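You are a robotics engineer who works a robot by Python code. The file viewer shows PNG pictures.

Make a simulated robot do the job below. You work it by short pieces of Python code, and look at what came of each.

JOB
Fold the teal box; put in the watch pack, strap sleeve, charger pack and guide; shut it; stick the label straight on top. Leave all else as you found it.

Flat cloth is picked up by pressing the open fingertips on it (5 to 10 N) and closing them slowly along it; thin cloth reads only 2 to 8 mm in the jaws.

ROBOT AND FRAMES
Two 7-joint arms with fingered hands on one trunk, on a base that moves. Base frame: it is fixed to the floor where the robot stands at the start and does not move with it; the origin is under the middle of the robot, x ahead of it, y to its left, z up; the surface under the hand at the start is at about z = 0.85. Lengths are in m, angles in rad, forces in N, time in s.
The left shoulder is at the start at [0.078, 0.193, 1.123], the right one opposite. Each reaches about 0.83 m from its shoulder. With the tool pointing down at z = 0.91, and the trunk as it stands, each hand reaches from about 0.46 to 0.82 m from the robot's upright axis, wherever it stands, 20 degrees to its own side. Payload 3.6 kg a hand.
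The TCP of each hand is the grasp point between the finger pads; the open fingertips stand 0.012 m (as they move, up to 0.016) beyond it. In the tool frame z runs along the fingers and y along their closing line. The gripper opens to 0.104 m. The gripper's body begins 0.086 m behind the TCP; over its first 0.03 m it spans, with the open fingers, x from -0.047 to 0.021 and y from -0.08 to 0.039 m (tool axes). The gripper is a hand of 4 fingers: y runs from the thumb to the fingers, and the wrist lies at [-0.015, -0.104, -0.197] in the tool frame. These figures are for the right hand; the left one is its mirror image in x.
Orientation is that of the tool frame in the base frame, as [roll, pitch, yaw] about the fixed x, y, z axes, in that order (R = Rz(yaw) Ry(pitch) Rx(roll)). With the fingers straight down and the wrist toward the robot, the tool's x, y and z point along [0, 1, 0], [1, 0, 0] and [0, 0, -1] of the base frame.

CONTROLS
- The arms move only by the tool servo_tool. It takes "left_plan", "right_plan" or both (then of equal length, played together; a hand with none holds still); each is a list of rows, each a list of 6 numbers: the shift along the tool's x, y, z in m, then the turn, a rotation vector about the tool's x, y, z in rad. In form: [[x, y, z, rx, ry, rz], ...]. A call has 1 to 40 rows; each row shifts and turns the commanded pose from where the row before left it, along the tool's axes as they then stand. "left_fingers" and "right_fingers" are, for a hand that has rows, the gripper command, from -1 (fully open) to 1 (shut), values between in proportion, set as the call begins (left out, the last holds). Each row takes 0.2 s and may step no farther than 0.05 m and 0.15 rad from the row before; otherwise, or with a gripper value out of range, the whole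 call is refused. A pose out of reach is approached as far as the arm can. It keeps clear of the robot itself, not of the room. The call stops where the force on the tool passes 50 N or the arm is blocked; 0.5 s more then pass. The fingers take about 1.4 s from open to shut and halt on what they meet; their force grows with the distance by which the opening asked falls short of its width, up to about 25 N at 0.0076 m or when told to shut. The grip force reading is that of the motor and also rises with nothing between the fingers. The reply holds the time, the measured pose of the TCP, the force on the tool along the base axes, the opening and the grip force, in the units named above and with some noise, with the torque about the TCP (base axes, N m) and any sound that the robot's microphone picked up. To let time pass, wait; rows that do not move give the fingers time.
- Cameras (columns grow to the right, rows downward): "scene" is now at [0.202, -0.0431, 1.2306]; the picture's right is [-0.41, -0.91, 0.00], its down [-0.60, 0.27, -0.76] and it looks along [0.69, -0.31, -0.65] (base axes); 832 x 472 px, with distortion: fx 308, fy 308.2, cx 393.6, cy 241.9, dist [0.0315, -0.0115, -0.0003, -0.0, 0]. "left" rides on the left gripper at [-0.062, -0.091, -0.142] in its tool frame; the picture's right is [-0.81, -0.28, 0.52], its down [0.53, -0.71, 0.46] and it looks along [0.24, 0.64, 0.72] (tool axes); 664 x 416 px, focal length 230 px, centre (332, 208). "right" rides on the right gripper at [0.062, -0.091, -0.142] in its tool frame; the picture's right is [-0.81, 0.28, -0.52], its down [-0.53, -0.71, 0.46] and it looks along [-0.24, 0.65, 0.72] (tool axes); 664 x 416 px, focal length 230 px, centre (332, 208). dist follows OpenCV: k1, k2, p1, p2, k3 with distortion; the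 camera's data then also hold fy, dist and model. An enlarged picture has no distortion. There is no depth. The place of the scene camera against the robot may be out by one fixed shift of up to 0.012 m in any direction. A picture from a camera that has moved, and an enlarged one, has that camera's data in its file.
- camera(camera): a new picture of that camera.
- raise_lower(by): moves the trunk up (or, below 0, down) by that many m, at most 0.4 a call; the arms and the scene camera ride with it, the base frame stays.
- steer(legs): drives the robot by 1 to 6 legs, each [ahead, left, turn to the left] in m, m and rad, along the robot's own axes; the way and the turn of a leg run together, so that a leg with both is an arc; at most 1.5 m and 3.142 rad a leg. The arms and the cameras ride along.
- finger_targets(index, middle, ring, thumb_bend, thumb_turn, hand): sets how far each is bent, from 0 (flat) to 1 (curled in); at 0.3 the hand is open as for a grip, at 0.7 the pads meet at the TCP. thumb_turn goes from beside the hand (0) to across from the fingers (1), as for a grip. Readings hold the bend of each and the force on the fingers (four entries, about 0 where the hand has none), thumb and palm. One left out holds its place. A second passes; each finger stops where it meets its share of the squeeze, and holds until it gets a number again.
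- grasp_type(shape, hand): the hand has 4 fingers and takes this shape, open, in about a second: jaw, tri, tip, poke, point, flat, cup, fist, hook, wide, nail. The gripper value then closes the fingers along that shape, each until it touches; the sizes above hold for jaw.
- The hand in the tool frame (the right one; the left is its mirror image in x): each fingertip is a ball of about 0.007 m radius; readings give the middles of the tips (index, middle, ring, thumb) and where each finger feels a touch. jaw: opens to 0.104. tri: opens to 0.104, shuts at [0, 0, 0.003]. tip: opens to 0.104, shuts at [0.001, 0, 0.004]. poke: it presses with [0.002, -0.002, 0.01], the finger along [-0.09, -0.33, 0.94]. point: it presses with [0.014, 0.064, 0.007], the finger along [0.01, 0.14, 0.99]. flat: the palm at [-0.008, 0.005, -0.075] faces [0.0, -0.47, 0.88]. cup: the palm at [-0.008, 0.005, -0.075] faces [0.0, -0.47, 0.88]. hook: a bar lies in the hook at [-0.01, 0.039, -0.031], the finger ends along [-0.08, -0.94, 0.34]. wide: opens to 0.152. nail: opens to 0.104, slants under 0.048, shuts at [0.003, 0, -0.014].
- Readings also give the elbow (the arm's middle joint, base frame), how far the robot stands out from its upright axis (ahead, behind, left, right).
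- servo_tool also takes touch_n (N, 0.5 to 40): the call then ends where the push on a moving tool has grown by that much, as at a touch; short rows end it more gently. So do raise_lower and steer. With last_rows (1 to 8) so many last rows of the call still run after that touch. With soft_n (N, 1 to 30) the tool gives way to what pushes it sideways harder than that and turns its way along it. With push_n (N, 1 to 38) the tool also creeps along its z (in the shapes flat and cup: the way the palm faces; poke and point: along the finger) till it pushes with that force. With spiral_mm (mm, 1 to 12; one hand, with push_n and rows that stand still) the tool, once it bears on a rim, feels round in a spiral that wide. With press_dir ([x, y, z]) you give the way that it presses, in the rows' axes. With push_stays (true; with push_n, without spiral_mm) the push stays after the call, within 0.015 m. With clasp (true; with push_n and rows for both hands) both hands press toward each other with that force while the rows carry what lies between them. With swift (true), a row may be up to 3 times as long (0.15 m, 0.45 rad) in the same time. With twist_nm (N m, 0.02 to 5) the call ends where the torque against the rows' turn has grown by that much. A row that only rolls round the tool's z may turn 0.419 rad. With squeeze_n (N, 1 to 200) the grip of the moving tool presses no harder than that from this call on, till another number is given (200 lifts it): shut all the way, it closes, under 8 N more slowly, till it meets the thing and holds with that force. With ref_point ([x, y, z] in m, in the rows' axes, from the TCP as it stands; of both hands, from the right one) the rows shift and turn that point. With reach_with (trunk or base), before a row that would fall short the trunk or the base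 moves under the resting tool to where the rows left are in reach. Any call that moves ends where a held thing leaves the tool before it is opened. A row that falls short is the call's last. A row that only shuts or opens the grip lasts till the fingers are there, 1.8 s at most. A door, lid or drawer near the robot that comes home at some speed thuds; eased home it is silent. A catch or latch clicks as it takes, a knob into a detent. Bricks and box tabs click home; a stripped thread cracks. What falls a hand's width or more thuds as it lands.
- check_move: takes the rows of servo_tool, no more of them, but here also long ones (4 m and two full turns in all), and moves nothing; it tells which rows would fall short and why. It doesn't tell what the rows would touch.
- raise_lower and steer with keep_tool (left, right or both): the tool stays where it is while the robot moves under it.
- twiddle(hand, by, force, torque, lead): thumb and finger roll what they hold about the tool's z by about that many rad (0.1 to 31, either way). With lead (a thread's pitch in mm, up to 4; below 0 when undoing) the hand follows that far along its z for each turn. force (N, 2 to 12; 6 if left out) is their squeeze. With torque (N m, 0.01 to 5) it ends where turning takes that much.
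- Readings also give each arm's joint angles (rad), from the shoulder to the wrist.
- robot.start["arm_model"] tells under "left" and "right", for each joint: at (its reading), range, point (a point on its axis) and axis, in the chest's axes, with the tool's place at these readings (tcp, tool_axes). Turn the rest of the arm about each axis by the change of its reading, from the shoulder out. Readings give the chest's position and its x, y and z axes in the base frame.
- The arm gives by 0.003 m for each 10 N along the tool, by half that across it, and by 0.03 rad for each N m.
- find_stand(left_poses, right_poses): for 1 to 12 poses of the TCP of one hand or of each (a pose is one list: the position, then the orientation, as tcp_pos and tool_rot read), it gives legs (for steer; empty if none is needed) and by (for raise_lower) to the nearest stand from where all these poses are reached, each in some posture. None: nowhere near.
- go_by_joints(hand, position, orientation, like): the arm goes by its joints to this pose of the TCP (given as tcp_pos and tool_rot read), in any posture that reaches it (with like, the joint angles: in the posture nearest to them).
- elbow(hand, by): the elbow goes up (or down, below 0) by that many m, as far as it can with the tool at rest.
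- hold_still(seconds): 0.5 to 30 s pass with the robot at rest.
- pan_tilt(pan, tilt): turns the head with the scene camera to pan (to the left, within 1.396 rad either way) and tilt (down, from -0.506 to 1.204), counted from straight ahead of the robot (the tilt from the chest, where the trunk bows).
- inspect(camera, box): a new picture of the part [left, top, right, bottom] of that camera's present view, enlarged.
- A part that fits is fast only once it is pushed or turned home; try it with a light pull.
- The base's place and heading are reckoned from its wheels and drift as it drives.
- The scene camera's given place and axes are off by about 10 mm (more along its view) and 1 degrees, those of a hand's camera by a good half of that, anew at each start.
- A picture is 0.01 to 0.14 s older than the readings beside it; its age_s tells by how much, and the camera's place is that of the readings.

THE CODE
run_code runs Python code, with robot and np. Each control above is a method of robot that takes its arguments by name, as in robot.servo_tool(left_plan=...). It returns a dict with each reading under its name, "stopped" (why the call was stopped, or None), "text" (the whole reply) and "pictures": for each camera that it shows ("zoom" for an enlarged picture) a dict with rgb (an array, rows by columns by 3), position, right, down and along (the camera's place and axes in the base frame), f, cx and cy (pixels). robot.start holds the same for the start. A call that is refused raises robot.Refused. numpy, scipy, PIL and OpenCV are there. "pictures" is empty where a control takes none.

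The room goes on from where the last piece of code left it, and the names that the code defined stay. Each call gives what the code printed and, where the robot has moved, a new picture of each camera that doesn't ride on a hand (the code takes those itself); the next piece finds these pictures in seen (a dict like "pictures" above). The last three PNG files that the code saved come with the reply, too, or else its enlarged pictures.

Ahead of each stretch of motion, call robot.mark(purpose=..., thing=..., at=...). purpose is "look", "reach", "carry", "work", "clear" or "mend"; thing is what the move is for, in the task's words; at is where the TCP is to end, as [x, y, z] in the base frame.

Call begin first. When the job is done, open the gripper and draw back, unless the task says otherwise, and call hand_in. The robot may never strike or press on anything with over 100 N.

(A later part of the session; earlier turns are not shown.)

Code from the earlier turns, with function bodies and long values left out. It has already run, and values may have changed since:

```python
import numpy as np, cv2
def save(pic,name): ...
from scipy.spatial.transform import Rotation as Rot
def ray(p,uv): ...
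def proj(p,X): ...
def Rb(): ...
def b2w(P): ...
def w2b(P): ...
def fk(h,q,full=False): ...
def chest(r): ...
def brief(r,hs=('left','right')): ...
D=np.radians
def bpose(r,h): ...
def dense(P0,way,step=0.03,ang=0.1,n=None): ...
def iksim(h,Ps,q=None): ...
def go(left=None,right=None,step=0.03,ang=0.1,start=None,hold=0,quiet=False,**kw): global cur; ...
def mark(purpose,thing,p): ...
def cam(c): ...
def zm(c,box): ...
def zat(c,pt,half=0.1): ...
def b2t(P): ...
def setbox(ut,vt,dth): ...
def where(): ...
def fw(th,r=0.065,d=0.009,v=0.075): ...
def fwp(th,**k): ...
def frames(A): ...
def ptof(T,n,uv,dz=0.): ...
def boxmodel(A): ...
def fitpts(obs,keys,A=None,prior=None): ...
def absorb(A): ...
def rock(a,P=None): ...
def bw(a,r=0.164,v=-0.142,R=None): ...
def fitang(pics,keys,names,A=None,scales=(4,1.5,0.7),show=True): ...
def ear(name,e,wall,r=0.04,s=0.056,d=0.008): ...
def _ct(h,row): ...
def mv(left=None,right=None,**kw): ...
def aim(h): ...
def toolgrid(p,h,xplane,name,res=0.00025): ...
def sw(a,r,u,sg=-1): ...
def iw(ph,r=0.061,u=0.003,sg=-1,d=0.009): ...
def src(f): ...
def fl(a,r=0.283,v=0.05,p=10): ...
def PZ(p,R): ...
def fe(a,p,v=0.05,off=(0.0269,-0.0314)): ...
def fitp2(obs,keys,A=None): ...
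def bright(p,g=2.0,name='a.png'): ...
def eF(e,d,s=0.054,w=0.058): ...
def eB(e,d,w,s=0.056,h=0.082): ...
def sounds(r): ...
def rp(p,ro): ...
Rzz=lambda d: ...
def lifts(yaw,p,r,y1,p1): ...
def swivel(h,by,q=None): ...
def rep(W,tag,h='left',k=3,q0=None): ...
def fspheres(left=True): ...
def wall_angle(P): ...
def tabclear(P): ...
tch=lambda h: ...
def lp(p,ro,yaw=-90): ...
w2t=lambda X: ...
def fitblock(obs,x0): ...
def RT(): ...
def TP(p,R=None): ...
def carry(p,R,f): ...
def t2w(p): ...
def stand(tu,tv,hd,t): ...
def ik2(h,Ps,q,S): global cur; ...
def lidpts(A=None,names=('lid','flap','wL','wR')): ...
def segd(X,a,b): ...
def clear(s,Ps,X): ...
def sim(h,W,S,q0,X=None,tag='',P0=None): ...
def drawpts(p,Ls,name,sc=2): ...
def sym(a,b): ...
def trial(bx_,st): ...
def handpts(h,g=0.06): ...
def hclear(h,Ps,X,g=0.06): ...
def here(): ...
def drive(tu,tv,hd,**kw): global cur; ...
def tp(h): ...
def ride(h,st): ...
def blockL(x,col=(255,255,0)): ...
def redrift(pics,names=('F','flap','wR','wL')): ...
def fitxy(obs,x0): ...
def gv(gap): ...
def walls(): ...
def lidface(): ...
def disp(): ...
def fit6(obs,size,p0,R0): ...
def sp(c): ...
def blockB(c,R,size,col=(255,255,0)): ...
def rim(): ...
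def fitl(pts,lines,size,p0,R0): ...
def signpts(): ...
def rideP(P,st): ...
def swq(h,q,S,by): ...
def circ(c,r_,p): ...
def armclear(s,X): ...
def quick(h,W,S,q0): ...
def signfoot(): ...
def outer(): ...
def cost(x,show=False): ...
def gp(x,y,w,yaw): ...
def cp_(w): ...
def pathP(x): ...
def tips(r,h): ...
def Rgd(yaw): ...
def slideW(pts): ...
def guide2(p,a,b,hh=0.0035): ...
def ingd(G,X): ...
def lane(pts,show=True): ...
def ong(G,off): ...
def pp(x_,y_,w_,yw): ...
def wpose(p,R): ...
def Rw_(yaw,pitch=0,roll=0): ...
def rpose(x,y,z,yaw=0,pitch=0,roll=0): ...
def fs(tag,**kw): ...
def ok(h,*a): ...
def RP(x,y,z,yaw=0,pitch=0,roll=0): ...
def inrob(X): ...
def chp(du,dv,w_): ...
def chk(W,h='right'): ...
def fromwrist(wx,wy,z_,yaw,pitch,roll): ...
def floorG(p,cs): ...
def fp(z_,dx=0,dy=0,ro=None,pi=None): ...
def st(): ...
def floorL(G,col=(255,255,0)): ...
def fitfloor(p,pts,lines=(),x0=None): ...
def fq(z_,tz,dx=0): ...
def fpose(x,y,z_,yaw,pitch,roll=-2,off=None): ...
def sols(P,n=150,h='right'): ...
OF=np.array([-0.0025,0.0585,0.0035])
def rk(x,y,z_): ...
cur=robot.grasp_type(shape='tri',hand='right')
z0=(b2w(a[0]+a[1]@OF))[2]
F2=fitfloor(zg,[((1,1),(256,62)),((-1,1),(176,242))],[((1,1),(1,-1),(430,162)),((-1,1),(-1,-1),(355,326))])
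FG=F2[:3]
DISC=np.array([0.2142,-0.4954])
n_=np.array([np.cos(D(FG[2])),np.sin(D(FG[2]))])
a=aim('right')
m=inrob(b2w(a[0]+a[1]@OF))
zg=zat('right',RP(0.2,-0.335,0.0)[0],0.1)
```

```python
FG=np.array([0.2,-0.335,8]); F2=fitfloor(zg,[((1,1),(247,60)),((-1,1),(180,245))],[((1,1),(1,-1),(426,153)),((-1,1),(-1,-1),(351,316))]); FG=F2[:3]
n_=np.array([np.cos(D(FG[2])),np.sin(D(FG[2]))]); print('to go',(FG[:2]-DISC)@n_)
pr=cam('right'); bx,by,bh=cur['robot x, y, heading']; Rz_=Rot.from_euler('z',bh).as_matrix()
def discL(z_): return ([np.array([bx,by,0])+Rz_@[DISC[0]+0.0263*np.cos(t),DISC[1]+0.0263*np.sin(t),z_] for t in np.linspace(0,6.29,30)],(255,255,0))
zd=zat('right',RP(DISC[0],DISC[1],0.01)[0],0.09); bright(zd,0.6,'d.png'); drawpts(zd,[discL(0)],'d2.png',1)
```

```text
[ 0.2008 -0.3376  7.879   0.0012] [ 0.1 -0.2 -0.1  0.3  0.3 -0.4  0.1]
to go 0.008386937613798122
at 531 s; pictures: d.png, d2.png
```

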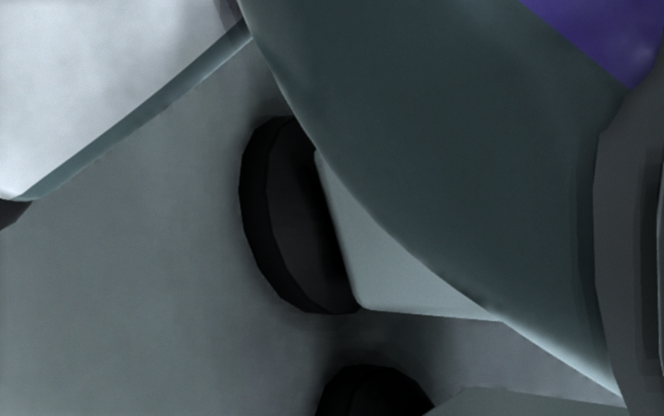

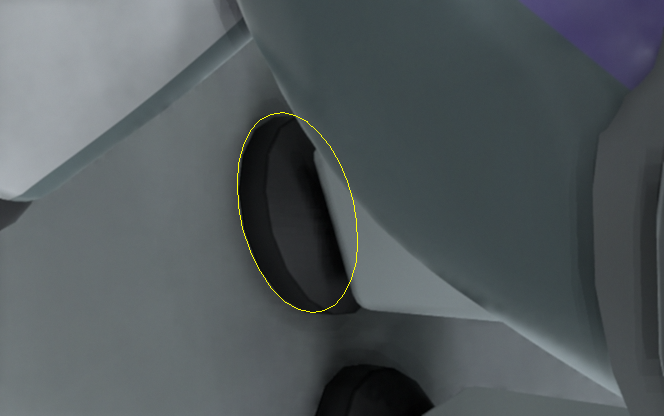

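```python
a=aim('right'); YW=90+FG[2]; ax_=np.array([np.cos(D(YW)),np.sin(D(YW))])
E0=FG[:2]+ax_*(0.0445+0.014)-n_*0.002; print(np.round(E0,4))
PH=fpose(E0[0],E0[1]-0.01,0.075,YW,-30)
S_=[s for s in sols(PH,80) if s[0][5]<0]; S_.sort(key=lambda a:abs(a[0][2]+0.85)); print(np.round(S_[0][0],2),np.round(S_[0][1],3),np.round(S_[0][2],3)); QH=S_[0][0]
WP=[fpose(E0[0],E0[1],0.008,YW,-32),fpose(*(E0-ax_*0.09),0.008,YW,-52),fpose(*(E0-ax_*0.125),0.07,YW,-58)]
s=iksim('right',dense(PH,WP),QH); print(np.round([np.r_[a_[0],inrob(b2w(a_[1][3])),inrob(b2w(a_[1][5]))] for a_ in s],2))
mark('mend','guide',PH[0]); r=mv(right=[(a[0]+[0,0,0.02],a[1]),(a[0]+[0,0,0.075],a[1])],right_fingers=gv(0.03)); print(np.round(inrob(cur['right_elbow']),3))
```

```text
[ 0.1908 -0.28  ]
[ 0.43  0.82 -0.84  1.51  0.4  -0.54 -0.95] [ 0.092 -0.405  0.557] [ 0.195 -0.294  0.31 ]
[[ 0.47  0.75 -0.86  1.4   0.4  -0.51 -0.97  0.09 -0.39  0.54  0.19 -0.29  0.29]
 [ 0.51  0.68 -0.88  1.27  0.39 -0.47 -1.    0.1  -0.37  0.52  0.19 -0.28  0.27]
 [ 0.56  0.61 -0.9   1.13  0.4  -0.42 -1.03  0.11 -0.35  0.51  0.19 -0.28  0.24]
 [ 0.53  0.58 -0.83  1.11  0.26 -0.47 -0.97  0.1  -0.34  0.51  0.19 -0.28  0.24]
 [ 0.52  0.56 -0.77  1.09  0.13 -0.51 -0.92  0.1  -0.34  0.51  0.19 -0.28  0.24]
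 [ 0.51  0.53 -0.71  1.05  0.   -0.55 -0.87  0.1  -0.33  0.5   0.2  -0.28  0.23]
 [ 0.52  0.49 -0.67  0.99 -0.12 -0.57 -0.81  0.1  -0.32  0.5   0.2  -0.29  0.23]
 [ 0.47  0.55 -0.65  1.12 -0.13 -0.66 -0.79  0.09 -0.34  0.51  0.2  -0.29  0.25]
 [ 0.42  0.6  -0.63  1.24 -0.14 -0.73 -0.78  0.08 -0.35  0.52  0.2  -0.29  0.26]
 [ 0.38  0.65 -0.61  1.34 -0.15 -0.8  -0.77  0.07 -0.37  0.53  0.2  -0.3   0.28]]
right tcp(b) [-0.3768 -0.5525 -0.7537] F(b) [-0.5  0.7 -0.1] gap 0.0481 ff [0.0, 0.1, 0.1, 0.0, 0.0, 0.0] elbow(b) [-0.417 -0.698 -0.267] q [0.237, 0.866, -0.796, 1.438, 2.107, 0.478, -1.094]
[ 0.056 -0.417  0.584]
at 532 s; pictures: scene
```

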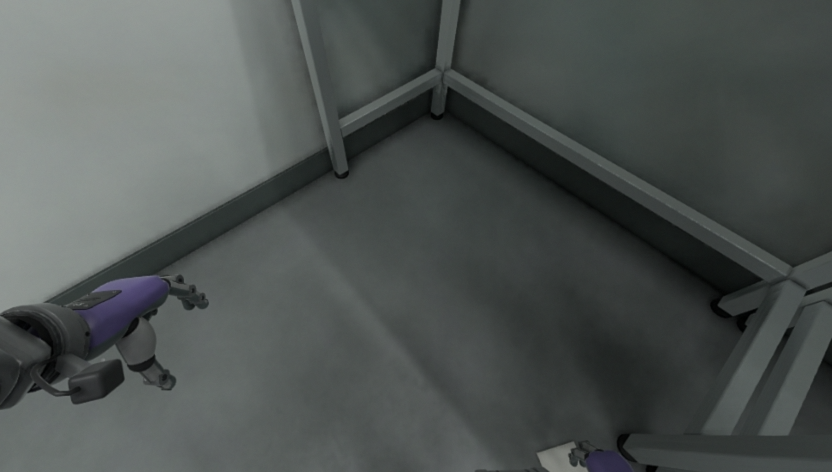

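```python
def jsweep(q1_,h='right'):
    cp,cR=chest(cur); q0=np.array(cur[h+'_joint angles']); out=[]; Sx=handpts(h,0.03)
    for k in np.linspace(0,1,11):
        t,R_,pts,_=fk(h,q0+(q1_-q0)*k,True); t=cR@t+cp; R_=cR@R_; pts=pts@cR.T+cp; ax=(pts[3]-pts[5])/0.2895
        Q=inrob(np.vstack([t+Sx[:,:3]@R_.T,pts[5]+ax*0.112,pts[3]])); rr=np.r_[Sx[:,3],0.066,0.062]
        out.append([*inrob(t),min((np.linalg.norm(Q[:,:2]-c_,axis=1)-rr-0.028).min() for c_ in(DISC,[0.155,-0.535])),(Q[:,2]-rr).min()])
    print(np.round(out,3))
QH2=[s for s in S_ if abs(s[0][2]+0.6)<0.15][0][0]; print(np.round(QH2,2)); jsweep(QH2)
```

```text
[ 0.35  0.77 -0.7   1.51  0.44 -0.58 -1.09]
[[ 0.181 -0.333  0.096  0.065  0.079]
 [ 0.192 -0.304  0.098  0.066  0.082]
 [ 0.197 -0.28   0.1    0.066  0.084]
 [ 0.197 -0.26   0.101  0.067  0.085]
 [ 0.194 -0.246  0.101  0.068  0.085]
 [ 0.188 -0.239  0.099  0.069  0.083]
 [ 0.182 -0.239  0.096  0.07   0.079]
 [ 0.178 -0.246  0.092  0.07   0.073]
 [ 0.177 -0.26   0.088  0.071  0.067]
 [ 0.181 -0.279  0.086  0.072  0.063]
 [ 0.189 -0.303  0.087  0.073  0.06 ]]
at 532 s; pictures: none, as the robot has not moved
```

```python
wp=wpose(b2w(PH[0]),Rb()@PH[1]); cur=robot.go_by_joints(hand='right',position=wp[:3],orientation=wp[3:],like=[float(v) for v in QH2]); brief(cur,['right']); print(cur['right_fingertips'])
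T=np.array(cur['right_fingertips']); FT=T[:2].mean(0); print(FT)
if not cur['stopped']:
    W=[fpose(E0[0],E0[1],0.03,YW,-33),fpose(E0[0],E0[1],0.013,YW,-34)]; print(chk(W+[fpose(E0[0],E0[1],0.006,YW,-34),fpose(*(E0-ax_*0.09),0.006,YW,-52)])[:300])
zg=zat('right',RP(0.2,-0.36,0.0)[0],0.14); drawpts(zg,floorL(FG)+[discL(0)],'g.png',1)
```

```text
right tcp(b) [-0.3908 -0.5242 -0.7641] F(b) [ 0.8 -0.4  0. ] gap 0.0315 ff [0.0, 0.1, 0.0, 0.1, 0.1, 0.0] elbow(b) [-0.418 -0.669 -0.296] q [0.36, 0.768, -0.702, 1.511, 0.449, -0.579, -1.091]
[[0.0086, 0.0221, 0.0039], [-0.0089, 0.0217, 0.0041], [-0.0254, -0.0071, -0.0552], [-0.0001, -0.0236, 0.0016]]
[-0.0001  0.0219  0.004 ]
every row is in reach
at 535 s; pictures: scene, g.png
```

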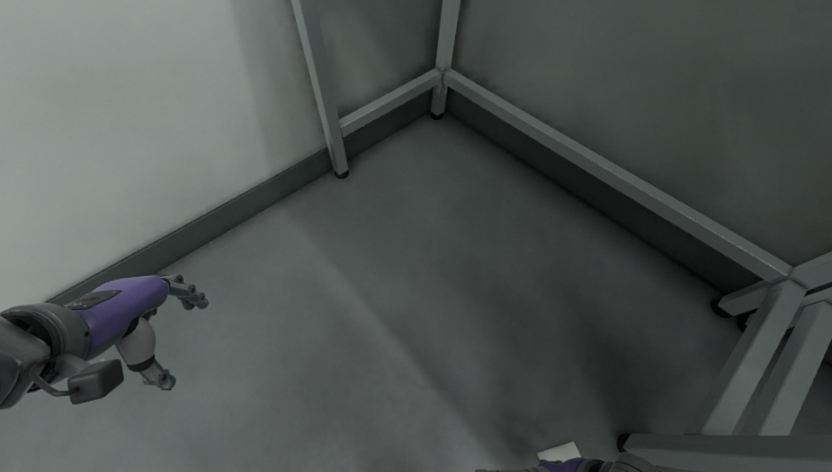

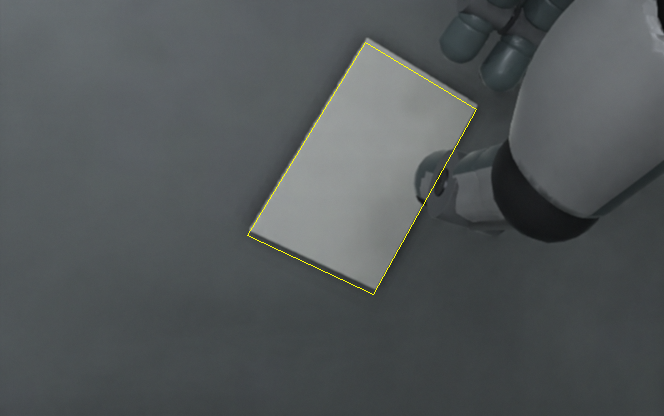

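```python
E0=E0+ax_*0.002
def dn(P): return [float(v) for v in P[1].T@np.array([0,0,-1.])]
r=go(right=[fpose(E0[0],E0[1],0.03,YW,-35),fpose(E0[0],E0[1],0.012,YW,-38)],step=0.02)
if not r['stopped']:
    P=fpose(E0[0],E0[1],0.009,YW,-38); r=mv(right=[P],hold=3,push_n=4,press_dir=dn(P))
print(np.round(inrob(tips(cur,'right'))[:2],4).tolist(),cur['right_fingertips'][:2],tch('right'))
zg=zat('right',RP(0.2,-0.33,0.0)[0],0.1); drawpts(zg,floorL(FG)+[discL(0)],'g.png',1)
```

```text
right tcp(b) [-0.395  -0.5164 -0.8238] F(b) [ 0.8 -0.6 -0.2] gap 0.0315 ff [0.0, 0.1, 0.0, 0.0, 0.1, 0.0] elbow(b) [-0.459 -0.612 -0.346] q [0.454, 0.504, -0.672, 1.182, 0.157, -0.562, -1.033]
right tcp(b) [-0.3954 -0.5147 -0.827 ] F(b) [ 0.7 -0.5  3.1] gap 0.0318 ff [0.1, 2.3, 0.1, 0.0, 0.0, 0.1] elbow(b) [-0.456 -0.613 -0.349] q [0.463, 0.496, -0.677, 1.155, 0.162, -0.546, -1.038]
[[0.1822, -0.2787, 0.007], [0.1999, -0.2765, 0.0096]] [[0.0086, 0.0221, 0.0039], [-0.0093, 0.0207, 0.0026]] [None, [-0.0086, 0.04, 0.0002], None, None]
at 537 s; pictures: scene, g.png
```

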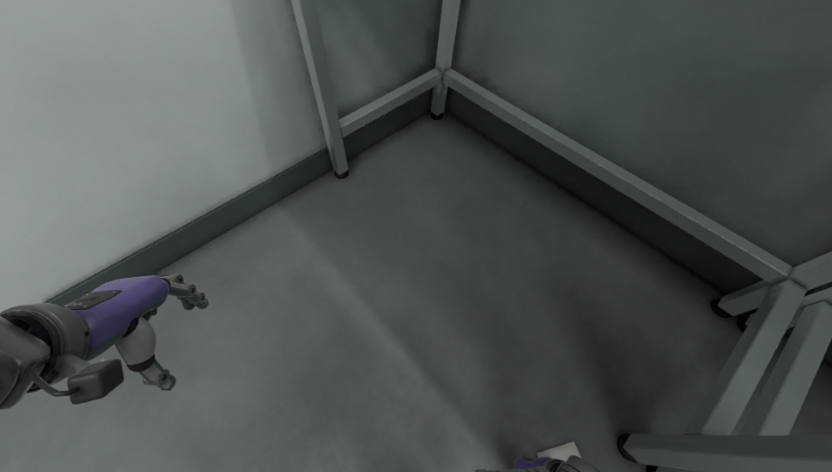

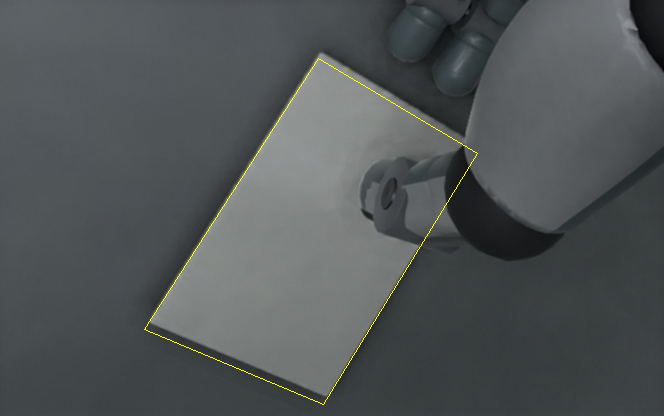

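```python
p,R=bpose(cur,'right'); zf=zat('right',p+R@np.array([0.005,0.035,-0.02]),0.055); bright(zf,0.55,'g.png')
```

```text
at 537 s; pictures: g.png
```

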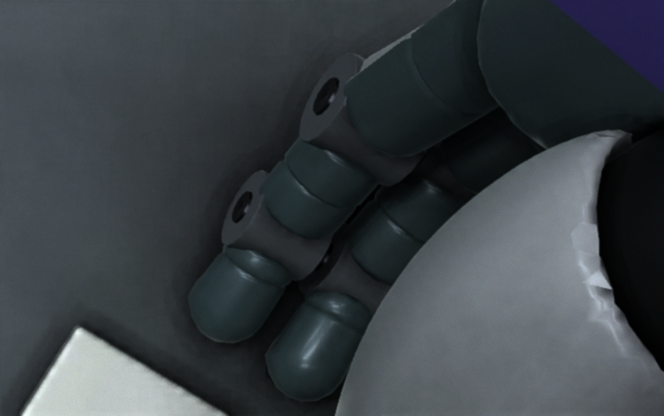

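```python
def onx(pic,px,x_):
    O,d=ray(pic,px); O=R.T@(w2b(O)-p); d=R.T@(Rb().T@d); return O+d*(x_-O[0])/d[0]
for x_ in(0.0155,0.018,0.0205): print(x_,'DIP',np.round(onx(zf,(243,206),x_),4),'PIP',np.round(onx(zf,(327,95),x_+0.002),4))
print('tip',np.round(onx(zf,(224,310),0.0086),4),np.round(onx(zf,(302,366),-0.009),4),proj(zf,tips(cur,'right')[:2]))
```

```text
0.0155 DIP [ 0.0155  0.038  -0.0056] PIP [ 0.0175  0.0444 -0.0313]
0.018 DIP [ 0.018   0.0308 -0.0132] PIP [ 0.02    0.0365 -0.0377]
0.0205 DIP [ 0.0205  0.0236 -0.0207] PIP [ 0.0225  0.0286 -0.0441]
tip [0.0086 0.024  0.0043] [-0.009   0.0229  0.0045] [[222.1248 317.2226]
 [306.6323 372.5182]]
at 537 s; pictures: none, as the robot has not moved
```

```python
FT=np.array([-0.0002,0.0218,0.0038]); PP_=-27
a=aim('right'); m=inrob(b2w(a[0]+a[1]@FT)); print(np.round(m,4))
tgt=DISC+ax_*(0.0263+0.089+0.006); print('tip at stop',np.round(tgt,4))
mid=np.array([m[0],m[1]])-ax_*0.008; end=tgt+ax_*0.010-n_*(-0.003)
W=[fpose(m[0],m[1],0.0065,YW,PP_),fpose(*mid,0.006,YW,PP_),fpose(*end,0.0055,YW,PP_)]; print(chk(W)[:200])
s=iksim('right',dense(a,W)); el,wr=[inrob(b2w(s[-1][1][i])) for i in(3,5)]; bl=wr+(el-wr)*0.112/0.2895; print(np.round([el,bl,wr],3),np.round([np.linalg.norm(x[:2]-DISC)-0.027-r_ for x,r_ in((el,0.062),(bl,0.066),(wr,0.043))],3))
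```

```text
[ 0.191  -0.2782  0.0067]
tip at stop [ 0.1976 -0.3752]
every row is in reach
[[ 0.153 -0.383  0.526]
 [ 0.187 -0.384  0.352]
 [ 0.209 -0.385  0.242]] [0.039 0.022 0.041]
at 537 s; pictures: scene
```

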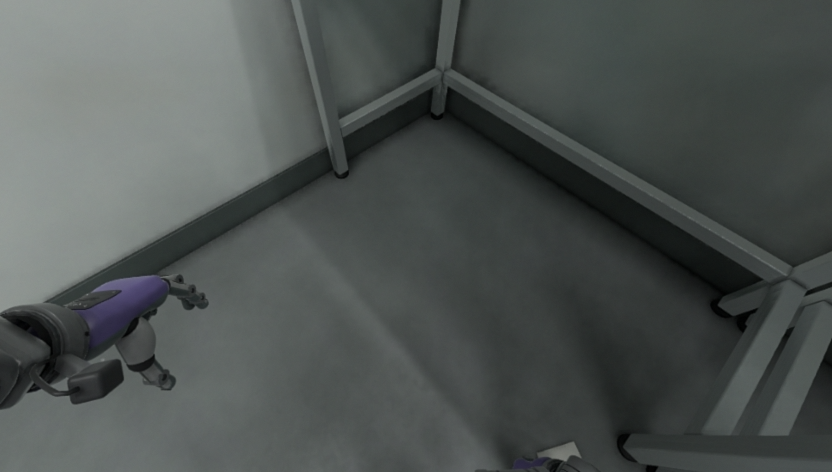

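```python
print(np.round([a_[0] for a_ in s],2))
half=(mid+end)/2; mark('mend','guide',W[-1][0])
r=mv(right=[W[0],W[1],fpose(*half,0.006,YW,PP_)],step=0.008,ang=0.06,push_n=4,press_dir=dn(W[1]))
print(np.round(inrob(tips(cur,'right'))[:2],4).tolist(),cur['right_fingertips'][:2],tch('right'),np.round(inrob(cur['right_elbow']),3))
zg=zat('right',RP(0.205,-0.40,0.0)[0],0.13); drawpts(zg,[discL(0)],'g.png',1)
```

```text
[[ 0.51  0.57 -0.77  1.14  0.41 -0.45 -1.16]
 [ 0.59  0.64 -0.93  1.1   0.74 -0.35 -1.32]
 [ 0.61  0.66 -0.96  1.08  0.79 -0.33 -1.35]
 [ 0.66  0.7  -1.05  1.03  0.99 -0.27 -1.47]
 [ 0.73  0.74 -1.18  0.96  1.31 -0.21 -1.7 ]
 [ 0.75  0.75 -1.17  0.88  1.69 -0.23 -2.09]]
right tcp(b) [-0.3605 -0.5486 -0.8295] F(b) [-2.5  1.8  4.3] gap 0.0301 ff [4.6, 0.1, 0.0, 0.0, 0.0, 0.0] elbow(b) [-0.376 -0.614 -0.323] q [0.684, 0.728, -1.091, 1.019, 1.096, -0.262, -1.543]
[[0.186, -0.3246, 0.007], [0.2031, -0.3222, 0.0092]] [[0.0084, 0.0221, 0.0048], [-0.0089, 0.0214, 0.0032]] [[0.006, 0.023, 0.0119], None, None, None] [ 0.141 -0.38   0.528]
at 540 s; pictures: scene, g.png
```

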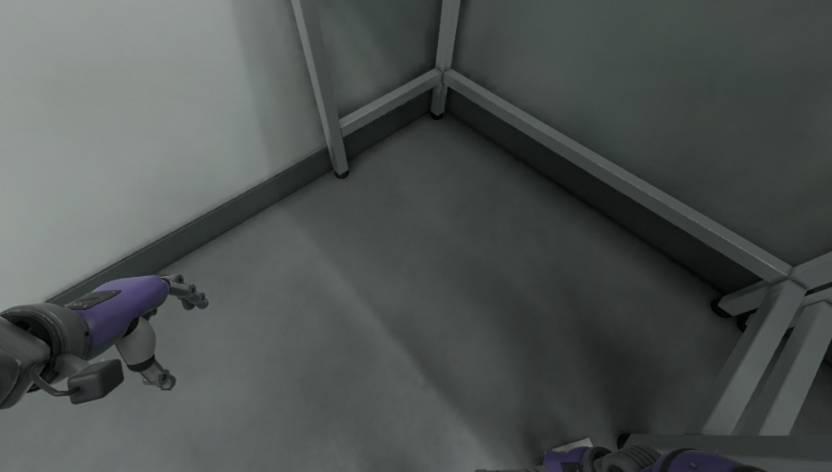

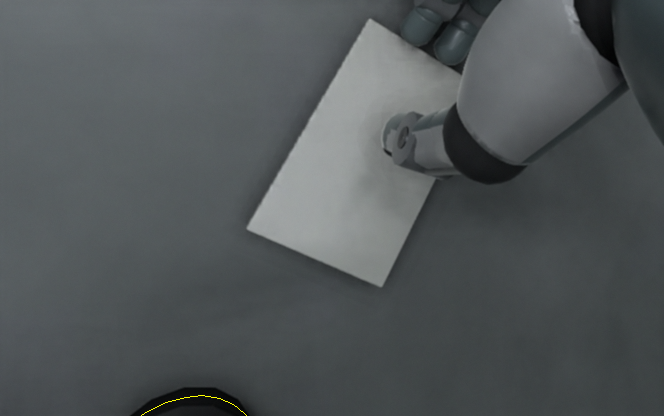

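```python
FG=np.array([0.2,-0.37,8]); F2=fitfloor(zg,[((-1,1),(371,18)),((-1,-1),(247,228)),((1,-1),(382,287))]); FG=F2[:3]
n2=np.array([np.cos(D(FG[2])),np.sin(D(FG[2]))]); a2=np.array([-n2[1],n2[0]]); tm=inrob(tips(cur,'right'))[:2].mean(0)
print('disc off axis',(DISC-FG[:2])@n2,'gap',(FG[:2]-DISC)@a2-0.0445-0.0263,'tips in guide',np.round([(tm[:2]-FG[:2])@n2,(tm[:2]-FG[:2])@a2],4))
```

```text
[ 0.2029 -0.3711  7.7876 -0.0002] [ 0.  -0.   0.   0.1 -0.1 -0.  -0. ]
disc off axis -0.005661073634209059 gap 0.053915583647778126 tips in guide [-0.0018  0.0483]
at 540 s; pictures: none, as the robot has not moved
```

```python
a=aim('right'); m=inrob(b2w(a[0]+a[1]@FT)); print(np.round(m,4),np.round(tm,4)); RR=0.5
e1=m[:2]-a2*0.049-n2*0.003; e2=m[:2]-a2*0.0555-n2*0.003
W=[fpose(*e1,m[2]-0.0003,YW,PP_,RR),fpose(*((e1+e2)/2),m[2]-0.0003,YW,PP_,RR),fpose(*e2,m[2]-0.0003,YW,PP_,RR)]
r=mv(right=W,step=0.008,ang=0.06,push_n=4,press_dir=dn(W[1]),hold=2)
def Fr(): 
    bh=cur['robot x, y, heading'][2]; F=np.array(cur['right_ft_force'])@Rot.from_euler('z',bh).as_matrix(); return np.round([F[:2]@n2,F[:2]@a2,F[2]],1)
print('F side,back,up',Fr(),np.round(inrob(tips(cur,'right'))[:2],4).tolist(),cur['right_fingertips'][:2],tch('right'),np.round(inrob(cur['right_elbow']),3))
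zg=zat('right',RP(0.205,-0.425,0.0)[0],0.11); bright(zg,0.7,'g.png')
```

```text
[ 0.1954 -0.3253  0.0068] [ 0.1946 -0.3234  0.0081]
right tcp(b) [-0.3207 -0.5841 -0.8283] F(b) [-4.1  3.9  3.1] gap 0.0331 ff [0.6, 5.8, 0.0, 0.0, 0.0, 0.0] elbow(b) [-0.369 -0.61  -0.325] q [0.723, 0.737, -1.049, 0.853, 1.632, -0.332, -2.121]
F side,back,up [0.2 5.7 3.1] [[0.1925, -0.3765, 0.0087], [0.2087, -0.3724, 0.0087]] [[0.008, 0.023, 0.0041], [-0.0086, 0.0246, 0.0033]] [[0.0076, 0.0208, 0.0097], [-0.0083, 0.0207, 0.0093], None, None] [ 0.15  -0.382  0.526]
at 543 s; pictures: scene, g.png
```

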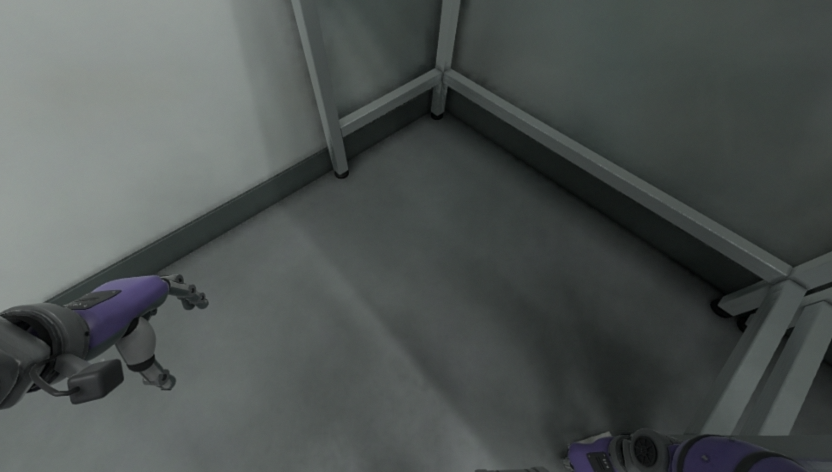

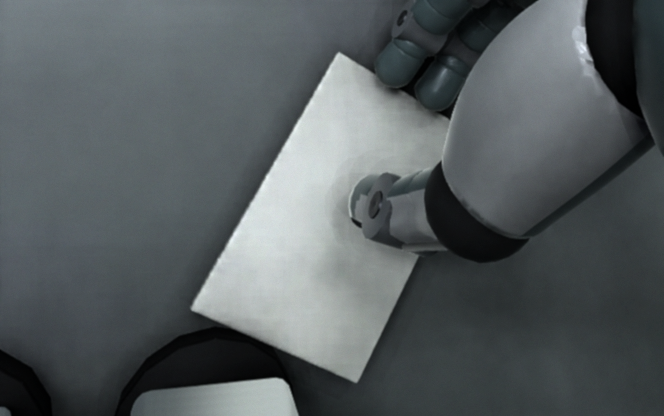

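```python
a=aim('right'); m=inrob(b2w(a[0]+a[1]@FT)); print(np.round(m,4)); YW2=YW+1; PP_=-32
b=m[:2]+a2*0.004
W=[fpose(*b,m[2]-0.0005,YW2,-29,RR),fpose(*b,m[2]-0.002,YW2,PP_,RR)]
r=mv(right=W,ang=0.05,push_n=9,press_dir=dn(W[1]),hold=4)
print('F',Fr(),np.round(inrob(tips(cur,'right'))[:2],4).tolist(),cur['right_fingertips'][:2],tch('right'))
a=aim('right'); m2=inrob(b2w(a[0]+a[1]@FT))
if not r['stopped']:
    W=[fpose(*(m2[:2]-a2*0.0055),m2[2],YW2,PP_,RR)]; r=mv(right=W,step=0.0014,push_n=9,press_dir=dn(W[0]),hold=2)
print('F',Fr(),np.round(inrob(tips(cur,'right'))[:2],4).tolist(),cur['right_fingertips'][:2],tch('right'))
p,R=bpose(cur,'right'); zf=zat('right',p+R@np.array([0.0,0.01,0.012]),0.05); bright(zf,0.6,'g.png')
```

```text
[ 0.2004 -0.3806  0.0078]
right tcp(b) [-0.3225 -0.5813 -0.8298] F(b) [-3.4  1.3 10. ] gap 0.0311 ff [5.1, 8.1, 0.0, 0.1, 0.0, 0.0] elbow(b) [-0.365 -0.605 -0.325] q [0.756, 0.744, -1.166, 0.923, 1.121, -0.276, -1.546]
F [-1.2  3.4 10. ] [[0.1917, -0.3758, 0.0071], [0.2095, -0.3733, 0.0073]] [[0.0091, 0.0215, 0.0033], [-0.0089, 0.021, 0.0032]] [[0.0046, 0.0221, 0.0107], [-0.0101, 0.0239, 0.009], None, None]
right tcp(b) [-0.3209 -0.5842 -0.8275] F(b) [-5.4  4.9  7.2] gap 0.0337 ff [1.8, 10.2, 0.0, 0.1, 0.0, 0.0] elbow(b) [-0.361 -0.61  -0.323] q [0.756, 0.754, -1.166, 0.934, 1.131, -0.278, -1.548]
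F [0.2 7.3 7.2] [[0.1908, -0.3772, 0.0074], [0.209, -0.3736, 0.0073]] [[0.0092, 0.024, 0.0041], [-0.0093, 0.0247, 0.0035]] [[0.0064, 0.0252, 0.0113], [-0.0082, 0.0258, 0.0098], None, None]
at 546 s; pictures: scene, g.png
```

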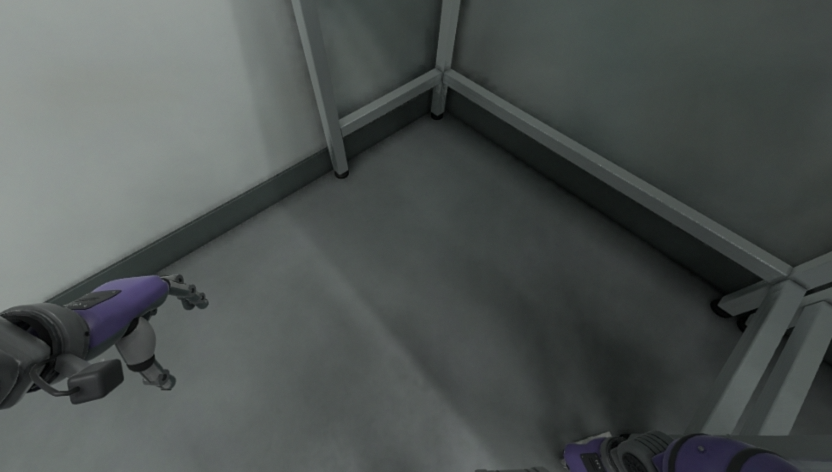

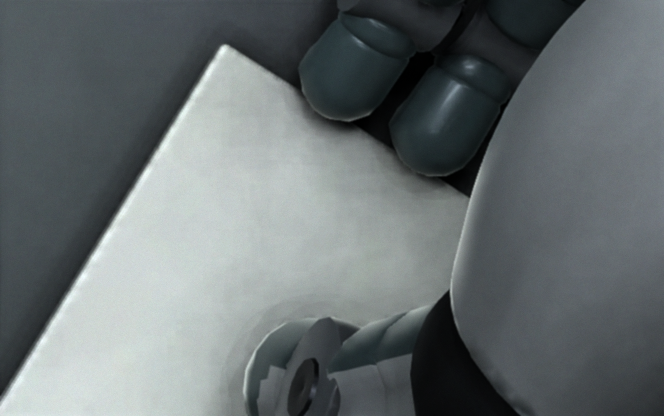

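```python
a=aim('right'); B0=inrob(b2w(a[0]+a[1]@FT)); M0=inrob(tips(cur,'right'))[:2].mean(0); print(np.round(B0,4),np.round(M0,4))
def arc(al,pi_,ext=0.0,dz=0.0):
    th0=D(25); th=th0-D(PP_-pi_); f_=0.089*(1-np.cos(D(al)))-0.0055*(np.cos(th)-np.cos(th0))+ext; u_=0.089*np.sin(D(al))+0.0055*(np.sin(th)-np.sin(th0))
    return fpose(*(B0[:2]-a2*f_),M0[2]+u_+dz,YW2,pi_,RR)
W=[arc(0.7,-34,0.0003,-0.001),arc(2,-37,0.0005),arc(4,-40,0.0005),arc(7,-43,0.0005),arc(10,-46,0.0005)]; print(chk(W+[arc(30,-55),arc(50,-62)])[:200])
r=mv(right=W,step=0.003,ang=0.05,hold=1)
print('F',Fr(),np.round(inrob(tips(cur,'right'))[:2],4).tolist(),cur['right_fingertips'][:2],tch('right'))
p,R=bpose(cur,'right'); zf=zat('right',p+R@np.array([0.0,-0.005,0.025]),0.1); bright(zf,0.6,'g.png')
```

```text
[ 0.2001 -0.3818  0.0071] [ 0.1999 -0.3754  0.0074]
every row is in reach
right tcp(b) [-0.3248 -0.5795 -0.8113] F(b) [-6.8  9.3  2.7] gap 0.0309 ff [0.0, 11.8, 0.0, 0.0, 0.0, 0.0] elbow(b) [-0.412 -0.626 -0.331] q [0.545, 0.66, -0.805, 1.122, 0.208, -0.557, -0.946]
F [ 2.5 11.2  2.7] [[0.1926, -0.3774, 0.0222], [0.2089, -0.3732, 0.0229]] [[0.0085, 0.0208, 0.0038], [-0.0082, 0.0214, 0.0021]] [None, [-0.004, 0.0172, 0.0115], None, None]
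at 549 s; pictures: scene, g.png
```

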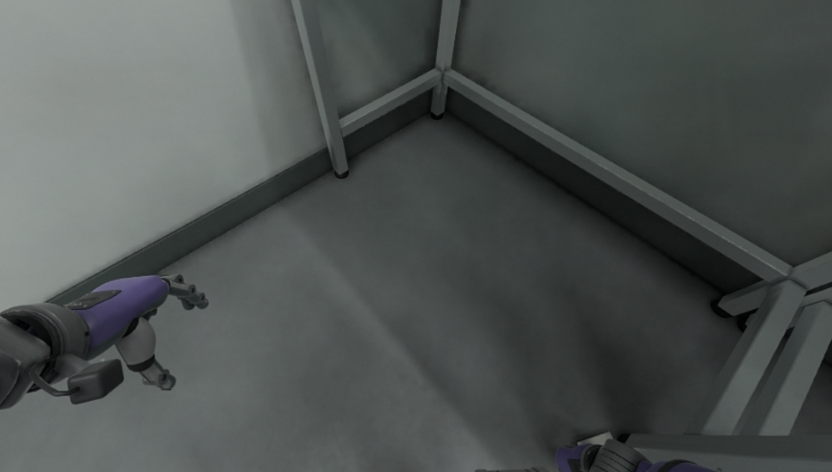

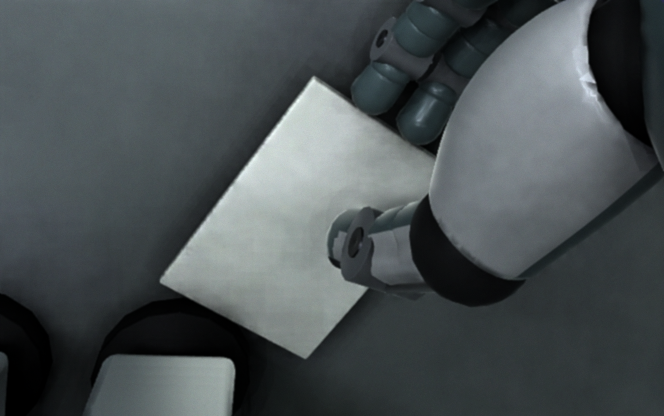

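```python
CP=np.array([-0.004,0.0172,0.0113])
def toB(x):
    bx,by,bh=cur['robot x, y, heading']; return w2b(np.array([bx,by,0])+Rot.from_euler('z',bh).as_matrix()@x)
def dirB(d): return toB(np.array(d))-toB(np.zeros(3))
A3=np.r_[a2,0]; N3=np.r_[n2,0]; Z3=np.array([0,0,1.])
def sdir(al): return A3*np.cos(D(al))+Z3*np.sin(D(al))
def ndir(al): return -A3*np.sin(D(al))+Z3*np.cos(D(al))
def cpnow():
    p,R=bpose(cur,'right'); a=aim('right'); return inrob(b2w(p+R@CP)),inrob(b2w(a[0]+a[1]@CP))
cm,cc=cpnow(); al0=np.degrees(np.arcsin((cm[2]-0.001)/0.089)); print(np.round([cm,cc],4),al0)
PV=cc-0.088*sdir(al0)
def onarc(al,pi_,rad=0.088): 
    c=PV+rad*sdir(al); return fpose(*c,YW2,pi_,RR,CP)
W=[onarc(al0+3,-47,0.0895),onarc(22,-51,0.090),onarc(32,-55,0.090)]
pdv=[float(v) for v in W[1][1].T@dirB(-sdir(22))]
r=mv(right=W,step=0.0035,ang=0.05,push_n=6,press_dir=pdv,hold=2)
print('F',Fr(),np.round(cpnow(),4),cur['right_fingertips'][:2],tch('right'),np.round(inrob(cur['right_elbow']),3))
p,R=bpose(cur,'right'); zf=zat('right',p+R@np.array([0.0,0.005,0.03]),0.1); bright(zf,0.6,'g.png')
```

```text
[[ 0.2062 -0.3833  0.0195]
 [ 0.2056 -0.391   0.0189]] 11.990826995442072
right tcp(b) [-0.3199 -0.5841 -0.7797] F(b) [-2.4  3.2  2.8] gap 0.0304 ff [0.0, 5.7, 0.1, 0.0, 0.0, 0.0] elbow(b) [-0.427 -0.637 -0.326] q [0.457, 0.648, -0.724, 1.279, -0.072, -0.791, -0.778]
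F [0.8 3.9 2.8] [[ 0.2074 -0.3934  0.0507]
 [ 0.2064 -0.3972  0.0498]] [[0.0085, 0.0208, 0.0038], [-0.0084, 0.0225, 0.0033]] [None, [-0.0092, 0.0206, 0.0117], None, None] [ 0.088 -0.364  0.524]
at 552 s; pictures: scene, g.png
```

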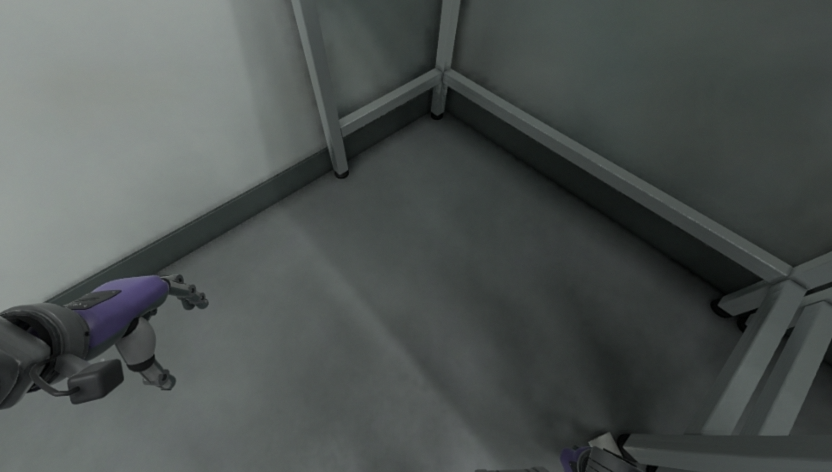

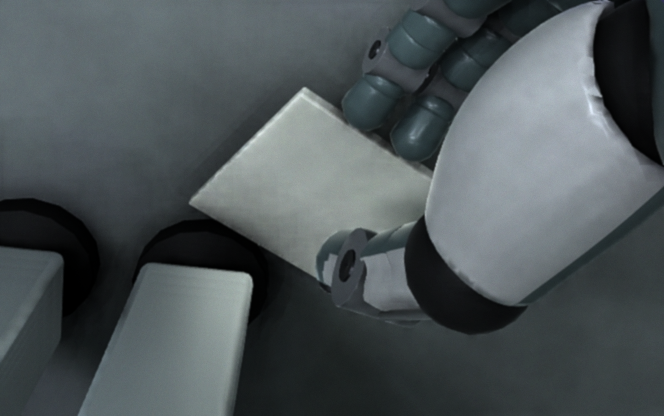

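```python
pr=cam('right'); ps=cam('scene')
save(bright(pr['rgb']) if 'bright' in globals() else pr['rgb'],'a.png') if False else None
from PIL import Image
Image.fromarray(pr['rgb']).resize((1328,832)).save('a.png')
Image.fromarray(ps['rgb']).resize((1664,944)).save('b.png')
```

```text
at 552 s; pictures: a.png, b.png
```

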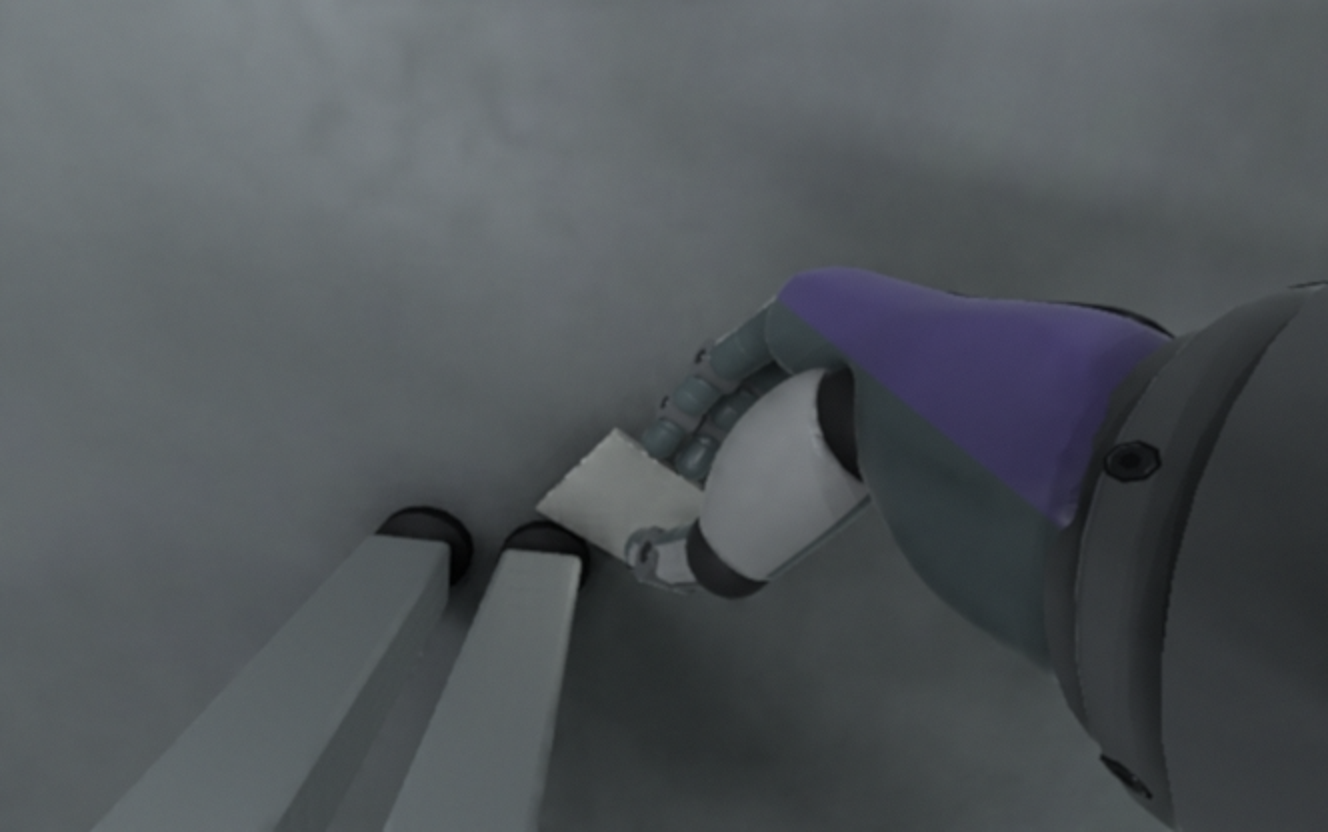

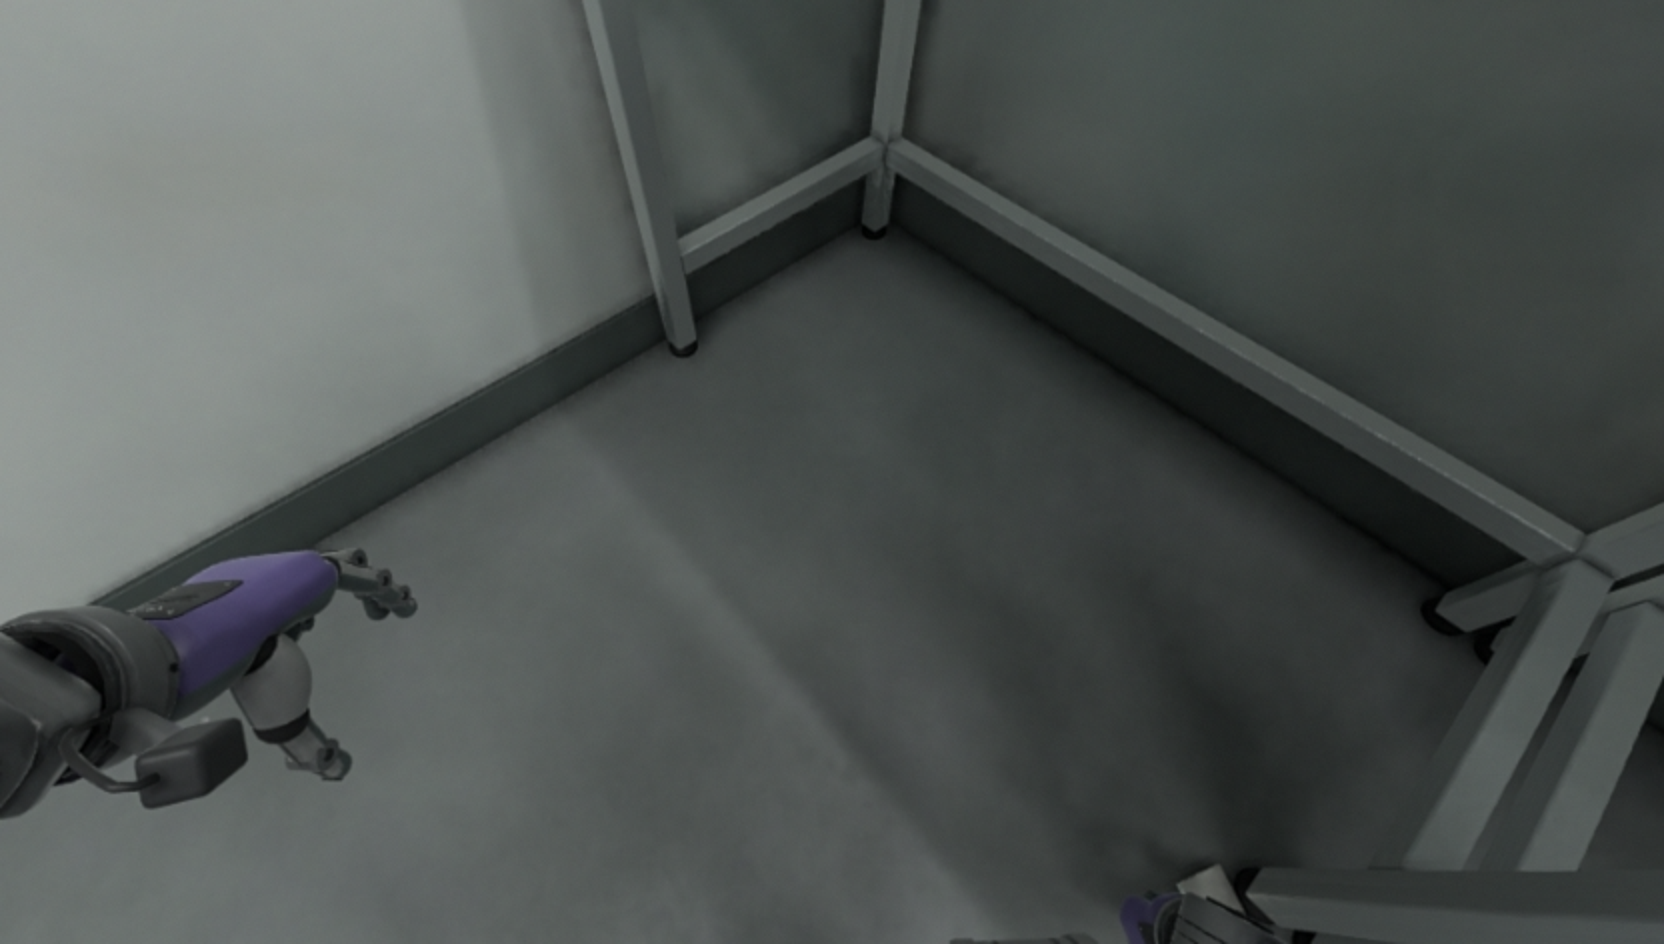

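```python
z=zm('right',[250,195,390,305]); bright(z,1.3,'a.png'); print(z['rgb'].shape)
p,R=bpose(cur,'right'); 
bx,by,bh=cur['robot x, y, heading']; Rz=Rot.from_euler('z',bh).as_matrix()
Rr=Rz.T@Rb()@R; print('tool axes in robot frame',np.round(Rr.T,3)); print('tcp',inrob(b2w(p)))
print('sdir in tool',np.round(Rr.T@sdir(33),3),'ndir in tool',np.round(Rr.T@ndir(33),3), 'N3 in tool',np.round(Rr.T@N3,3))
print(cpnow())
```

```text
(416, 664, 3)
tool axes in robot frame [[-0.988 -0.155  0.008]
 [-0.094  0.559 -0.823]
 [ 0.123 -0.814 -0.567]]
tcp [ 0.2036 -0.3944  0.0713]
sdir in tool [-0.012  0.027 -1.   ] ndir in tool [ 0.017 -0.999 -0.027] N3 in tool [-1.    -0.018  0.012]
(array([ 0.2074, -0.3934,  0.0507]), array([ 0.2064, -0.3972,  0.0498]))
at 552 s; pictures: scene, a.png
```

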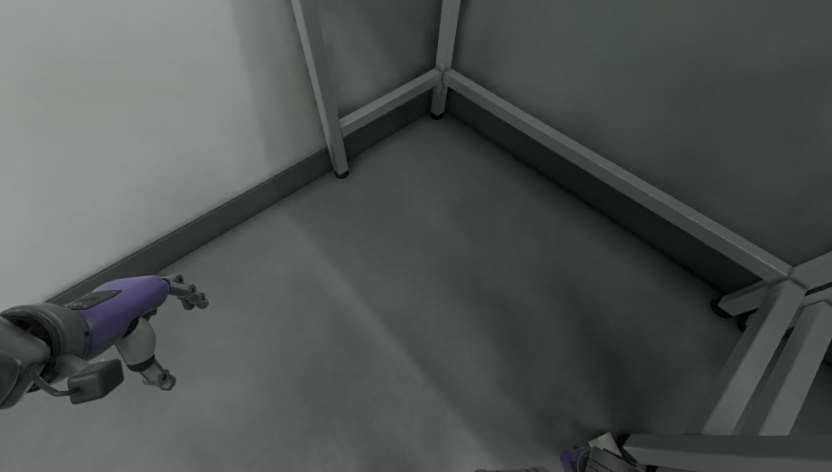

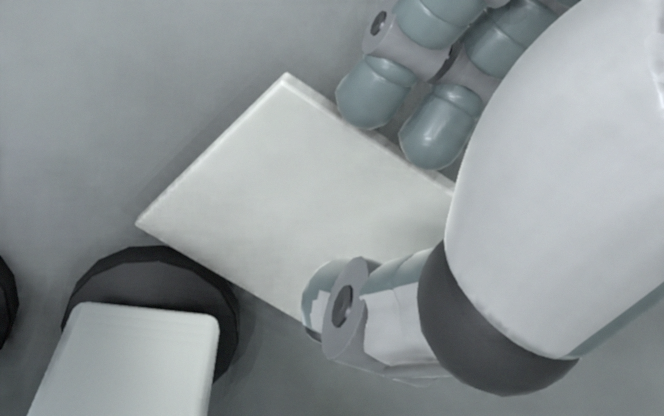

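```python
a=aim('right')
def rotabout(P,pt_tool,axis_tool,deg):
    p,R=P; c=p+R@np.array(pt_tool); R2=R@Rot.from_rotvec(D(deg)*np.array(axis_tool,float)).as_matrix(); return (c-R2@np.array(pt_tool),R2)
CP2=np.array([-0.005,0.0206,0.0117])
W=[rotabout(a,CP2,(0,-1,0),d) for d in (8,16,24,30)]
print(chk(W))
robot.mark(purpose='mend',thing='guide',at=cur['right_tcp_pos'])
cur=robot.finger_targets(index=0.505,hand='right'); print(cur['stopped']); st(); print(Fr(),cur['right_finger forces'])
z=zm('right',[250,195,390,305]); bright(z,1.3,'a.png')
```

```text
every row is in reach
None
tips [[0.006, 0.0333, 0.0039], [0.0002, -0.0229, 0.0032]] bend [0.5, 0.59, 0.95, 0.57, 1.0] gap 0.0418 
 rob [[0.1948, -0.38, 0.0416], [0.2058, -0.4099, 0.0882]] touch [None, [-0.0087, 0.0192, 0.0118], None, None]
[0.3 5.4 2.4] [0.1, 5.6, 0.1, 0.1, 0.0, 0.0]
at 553 s; pictures: scene, a.png
```

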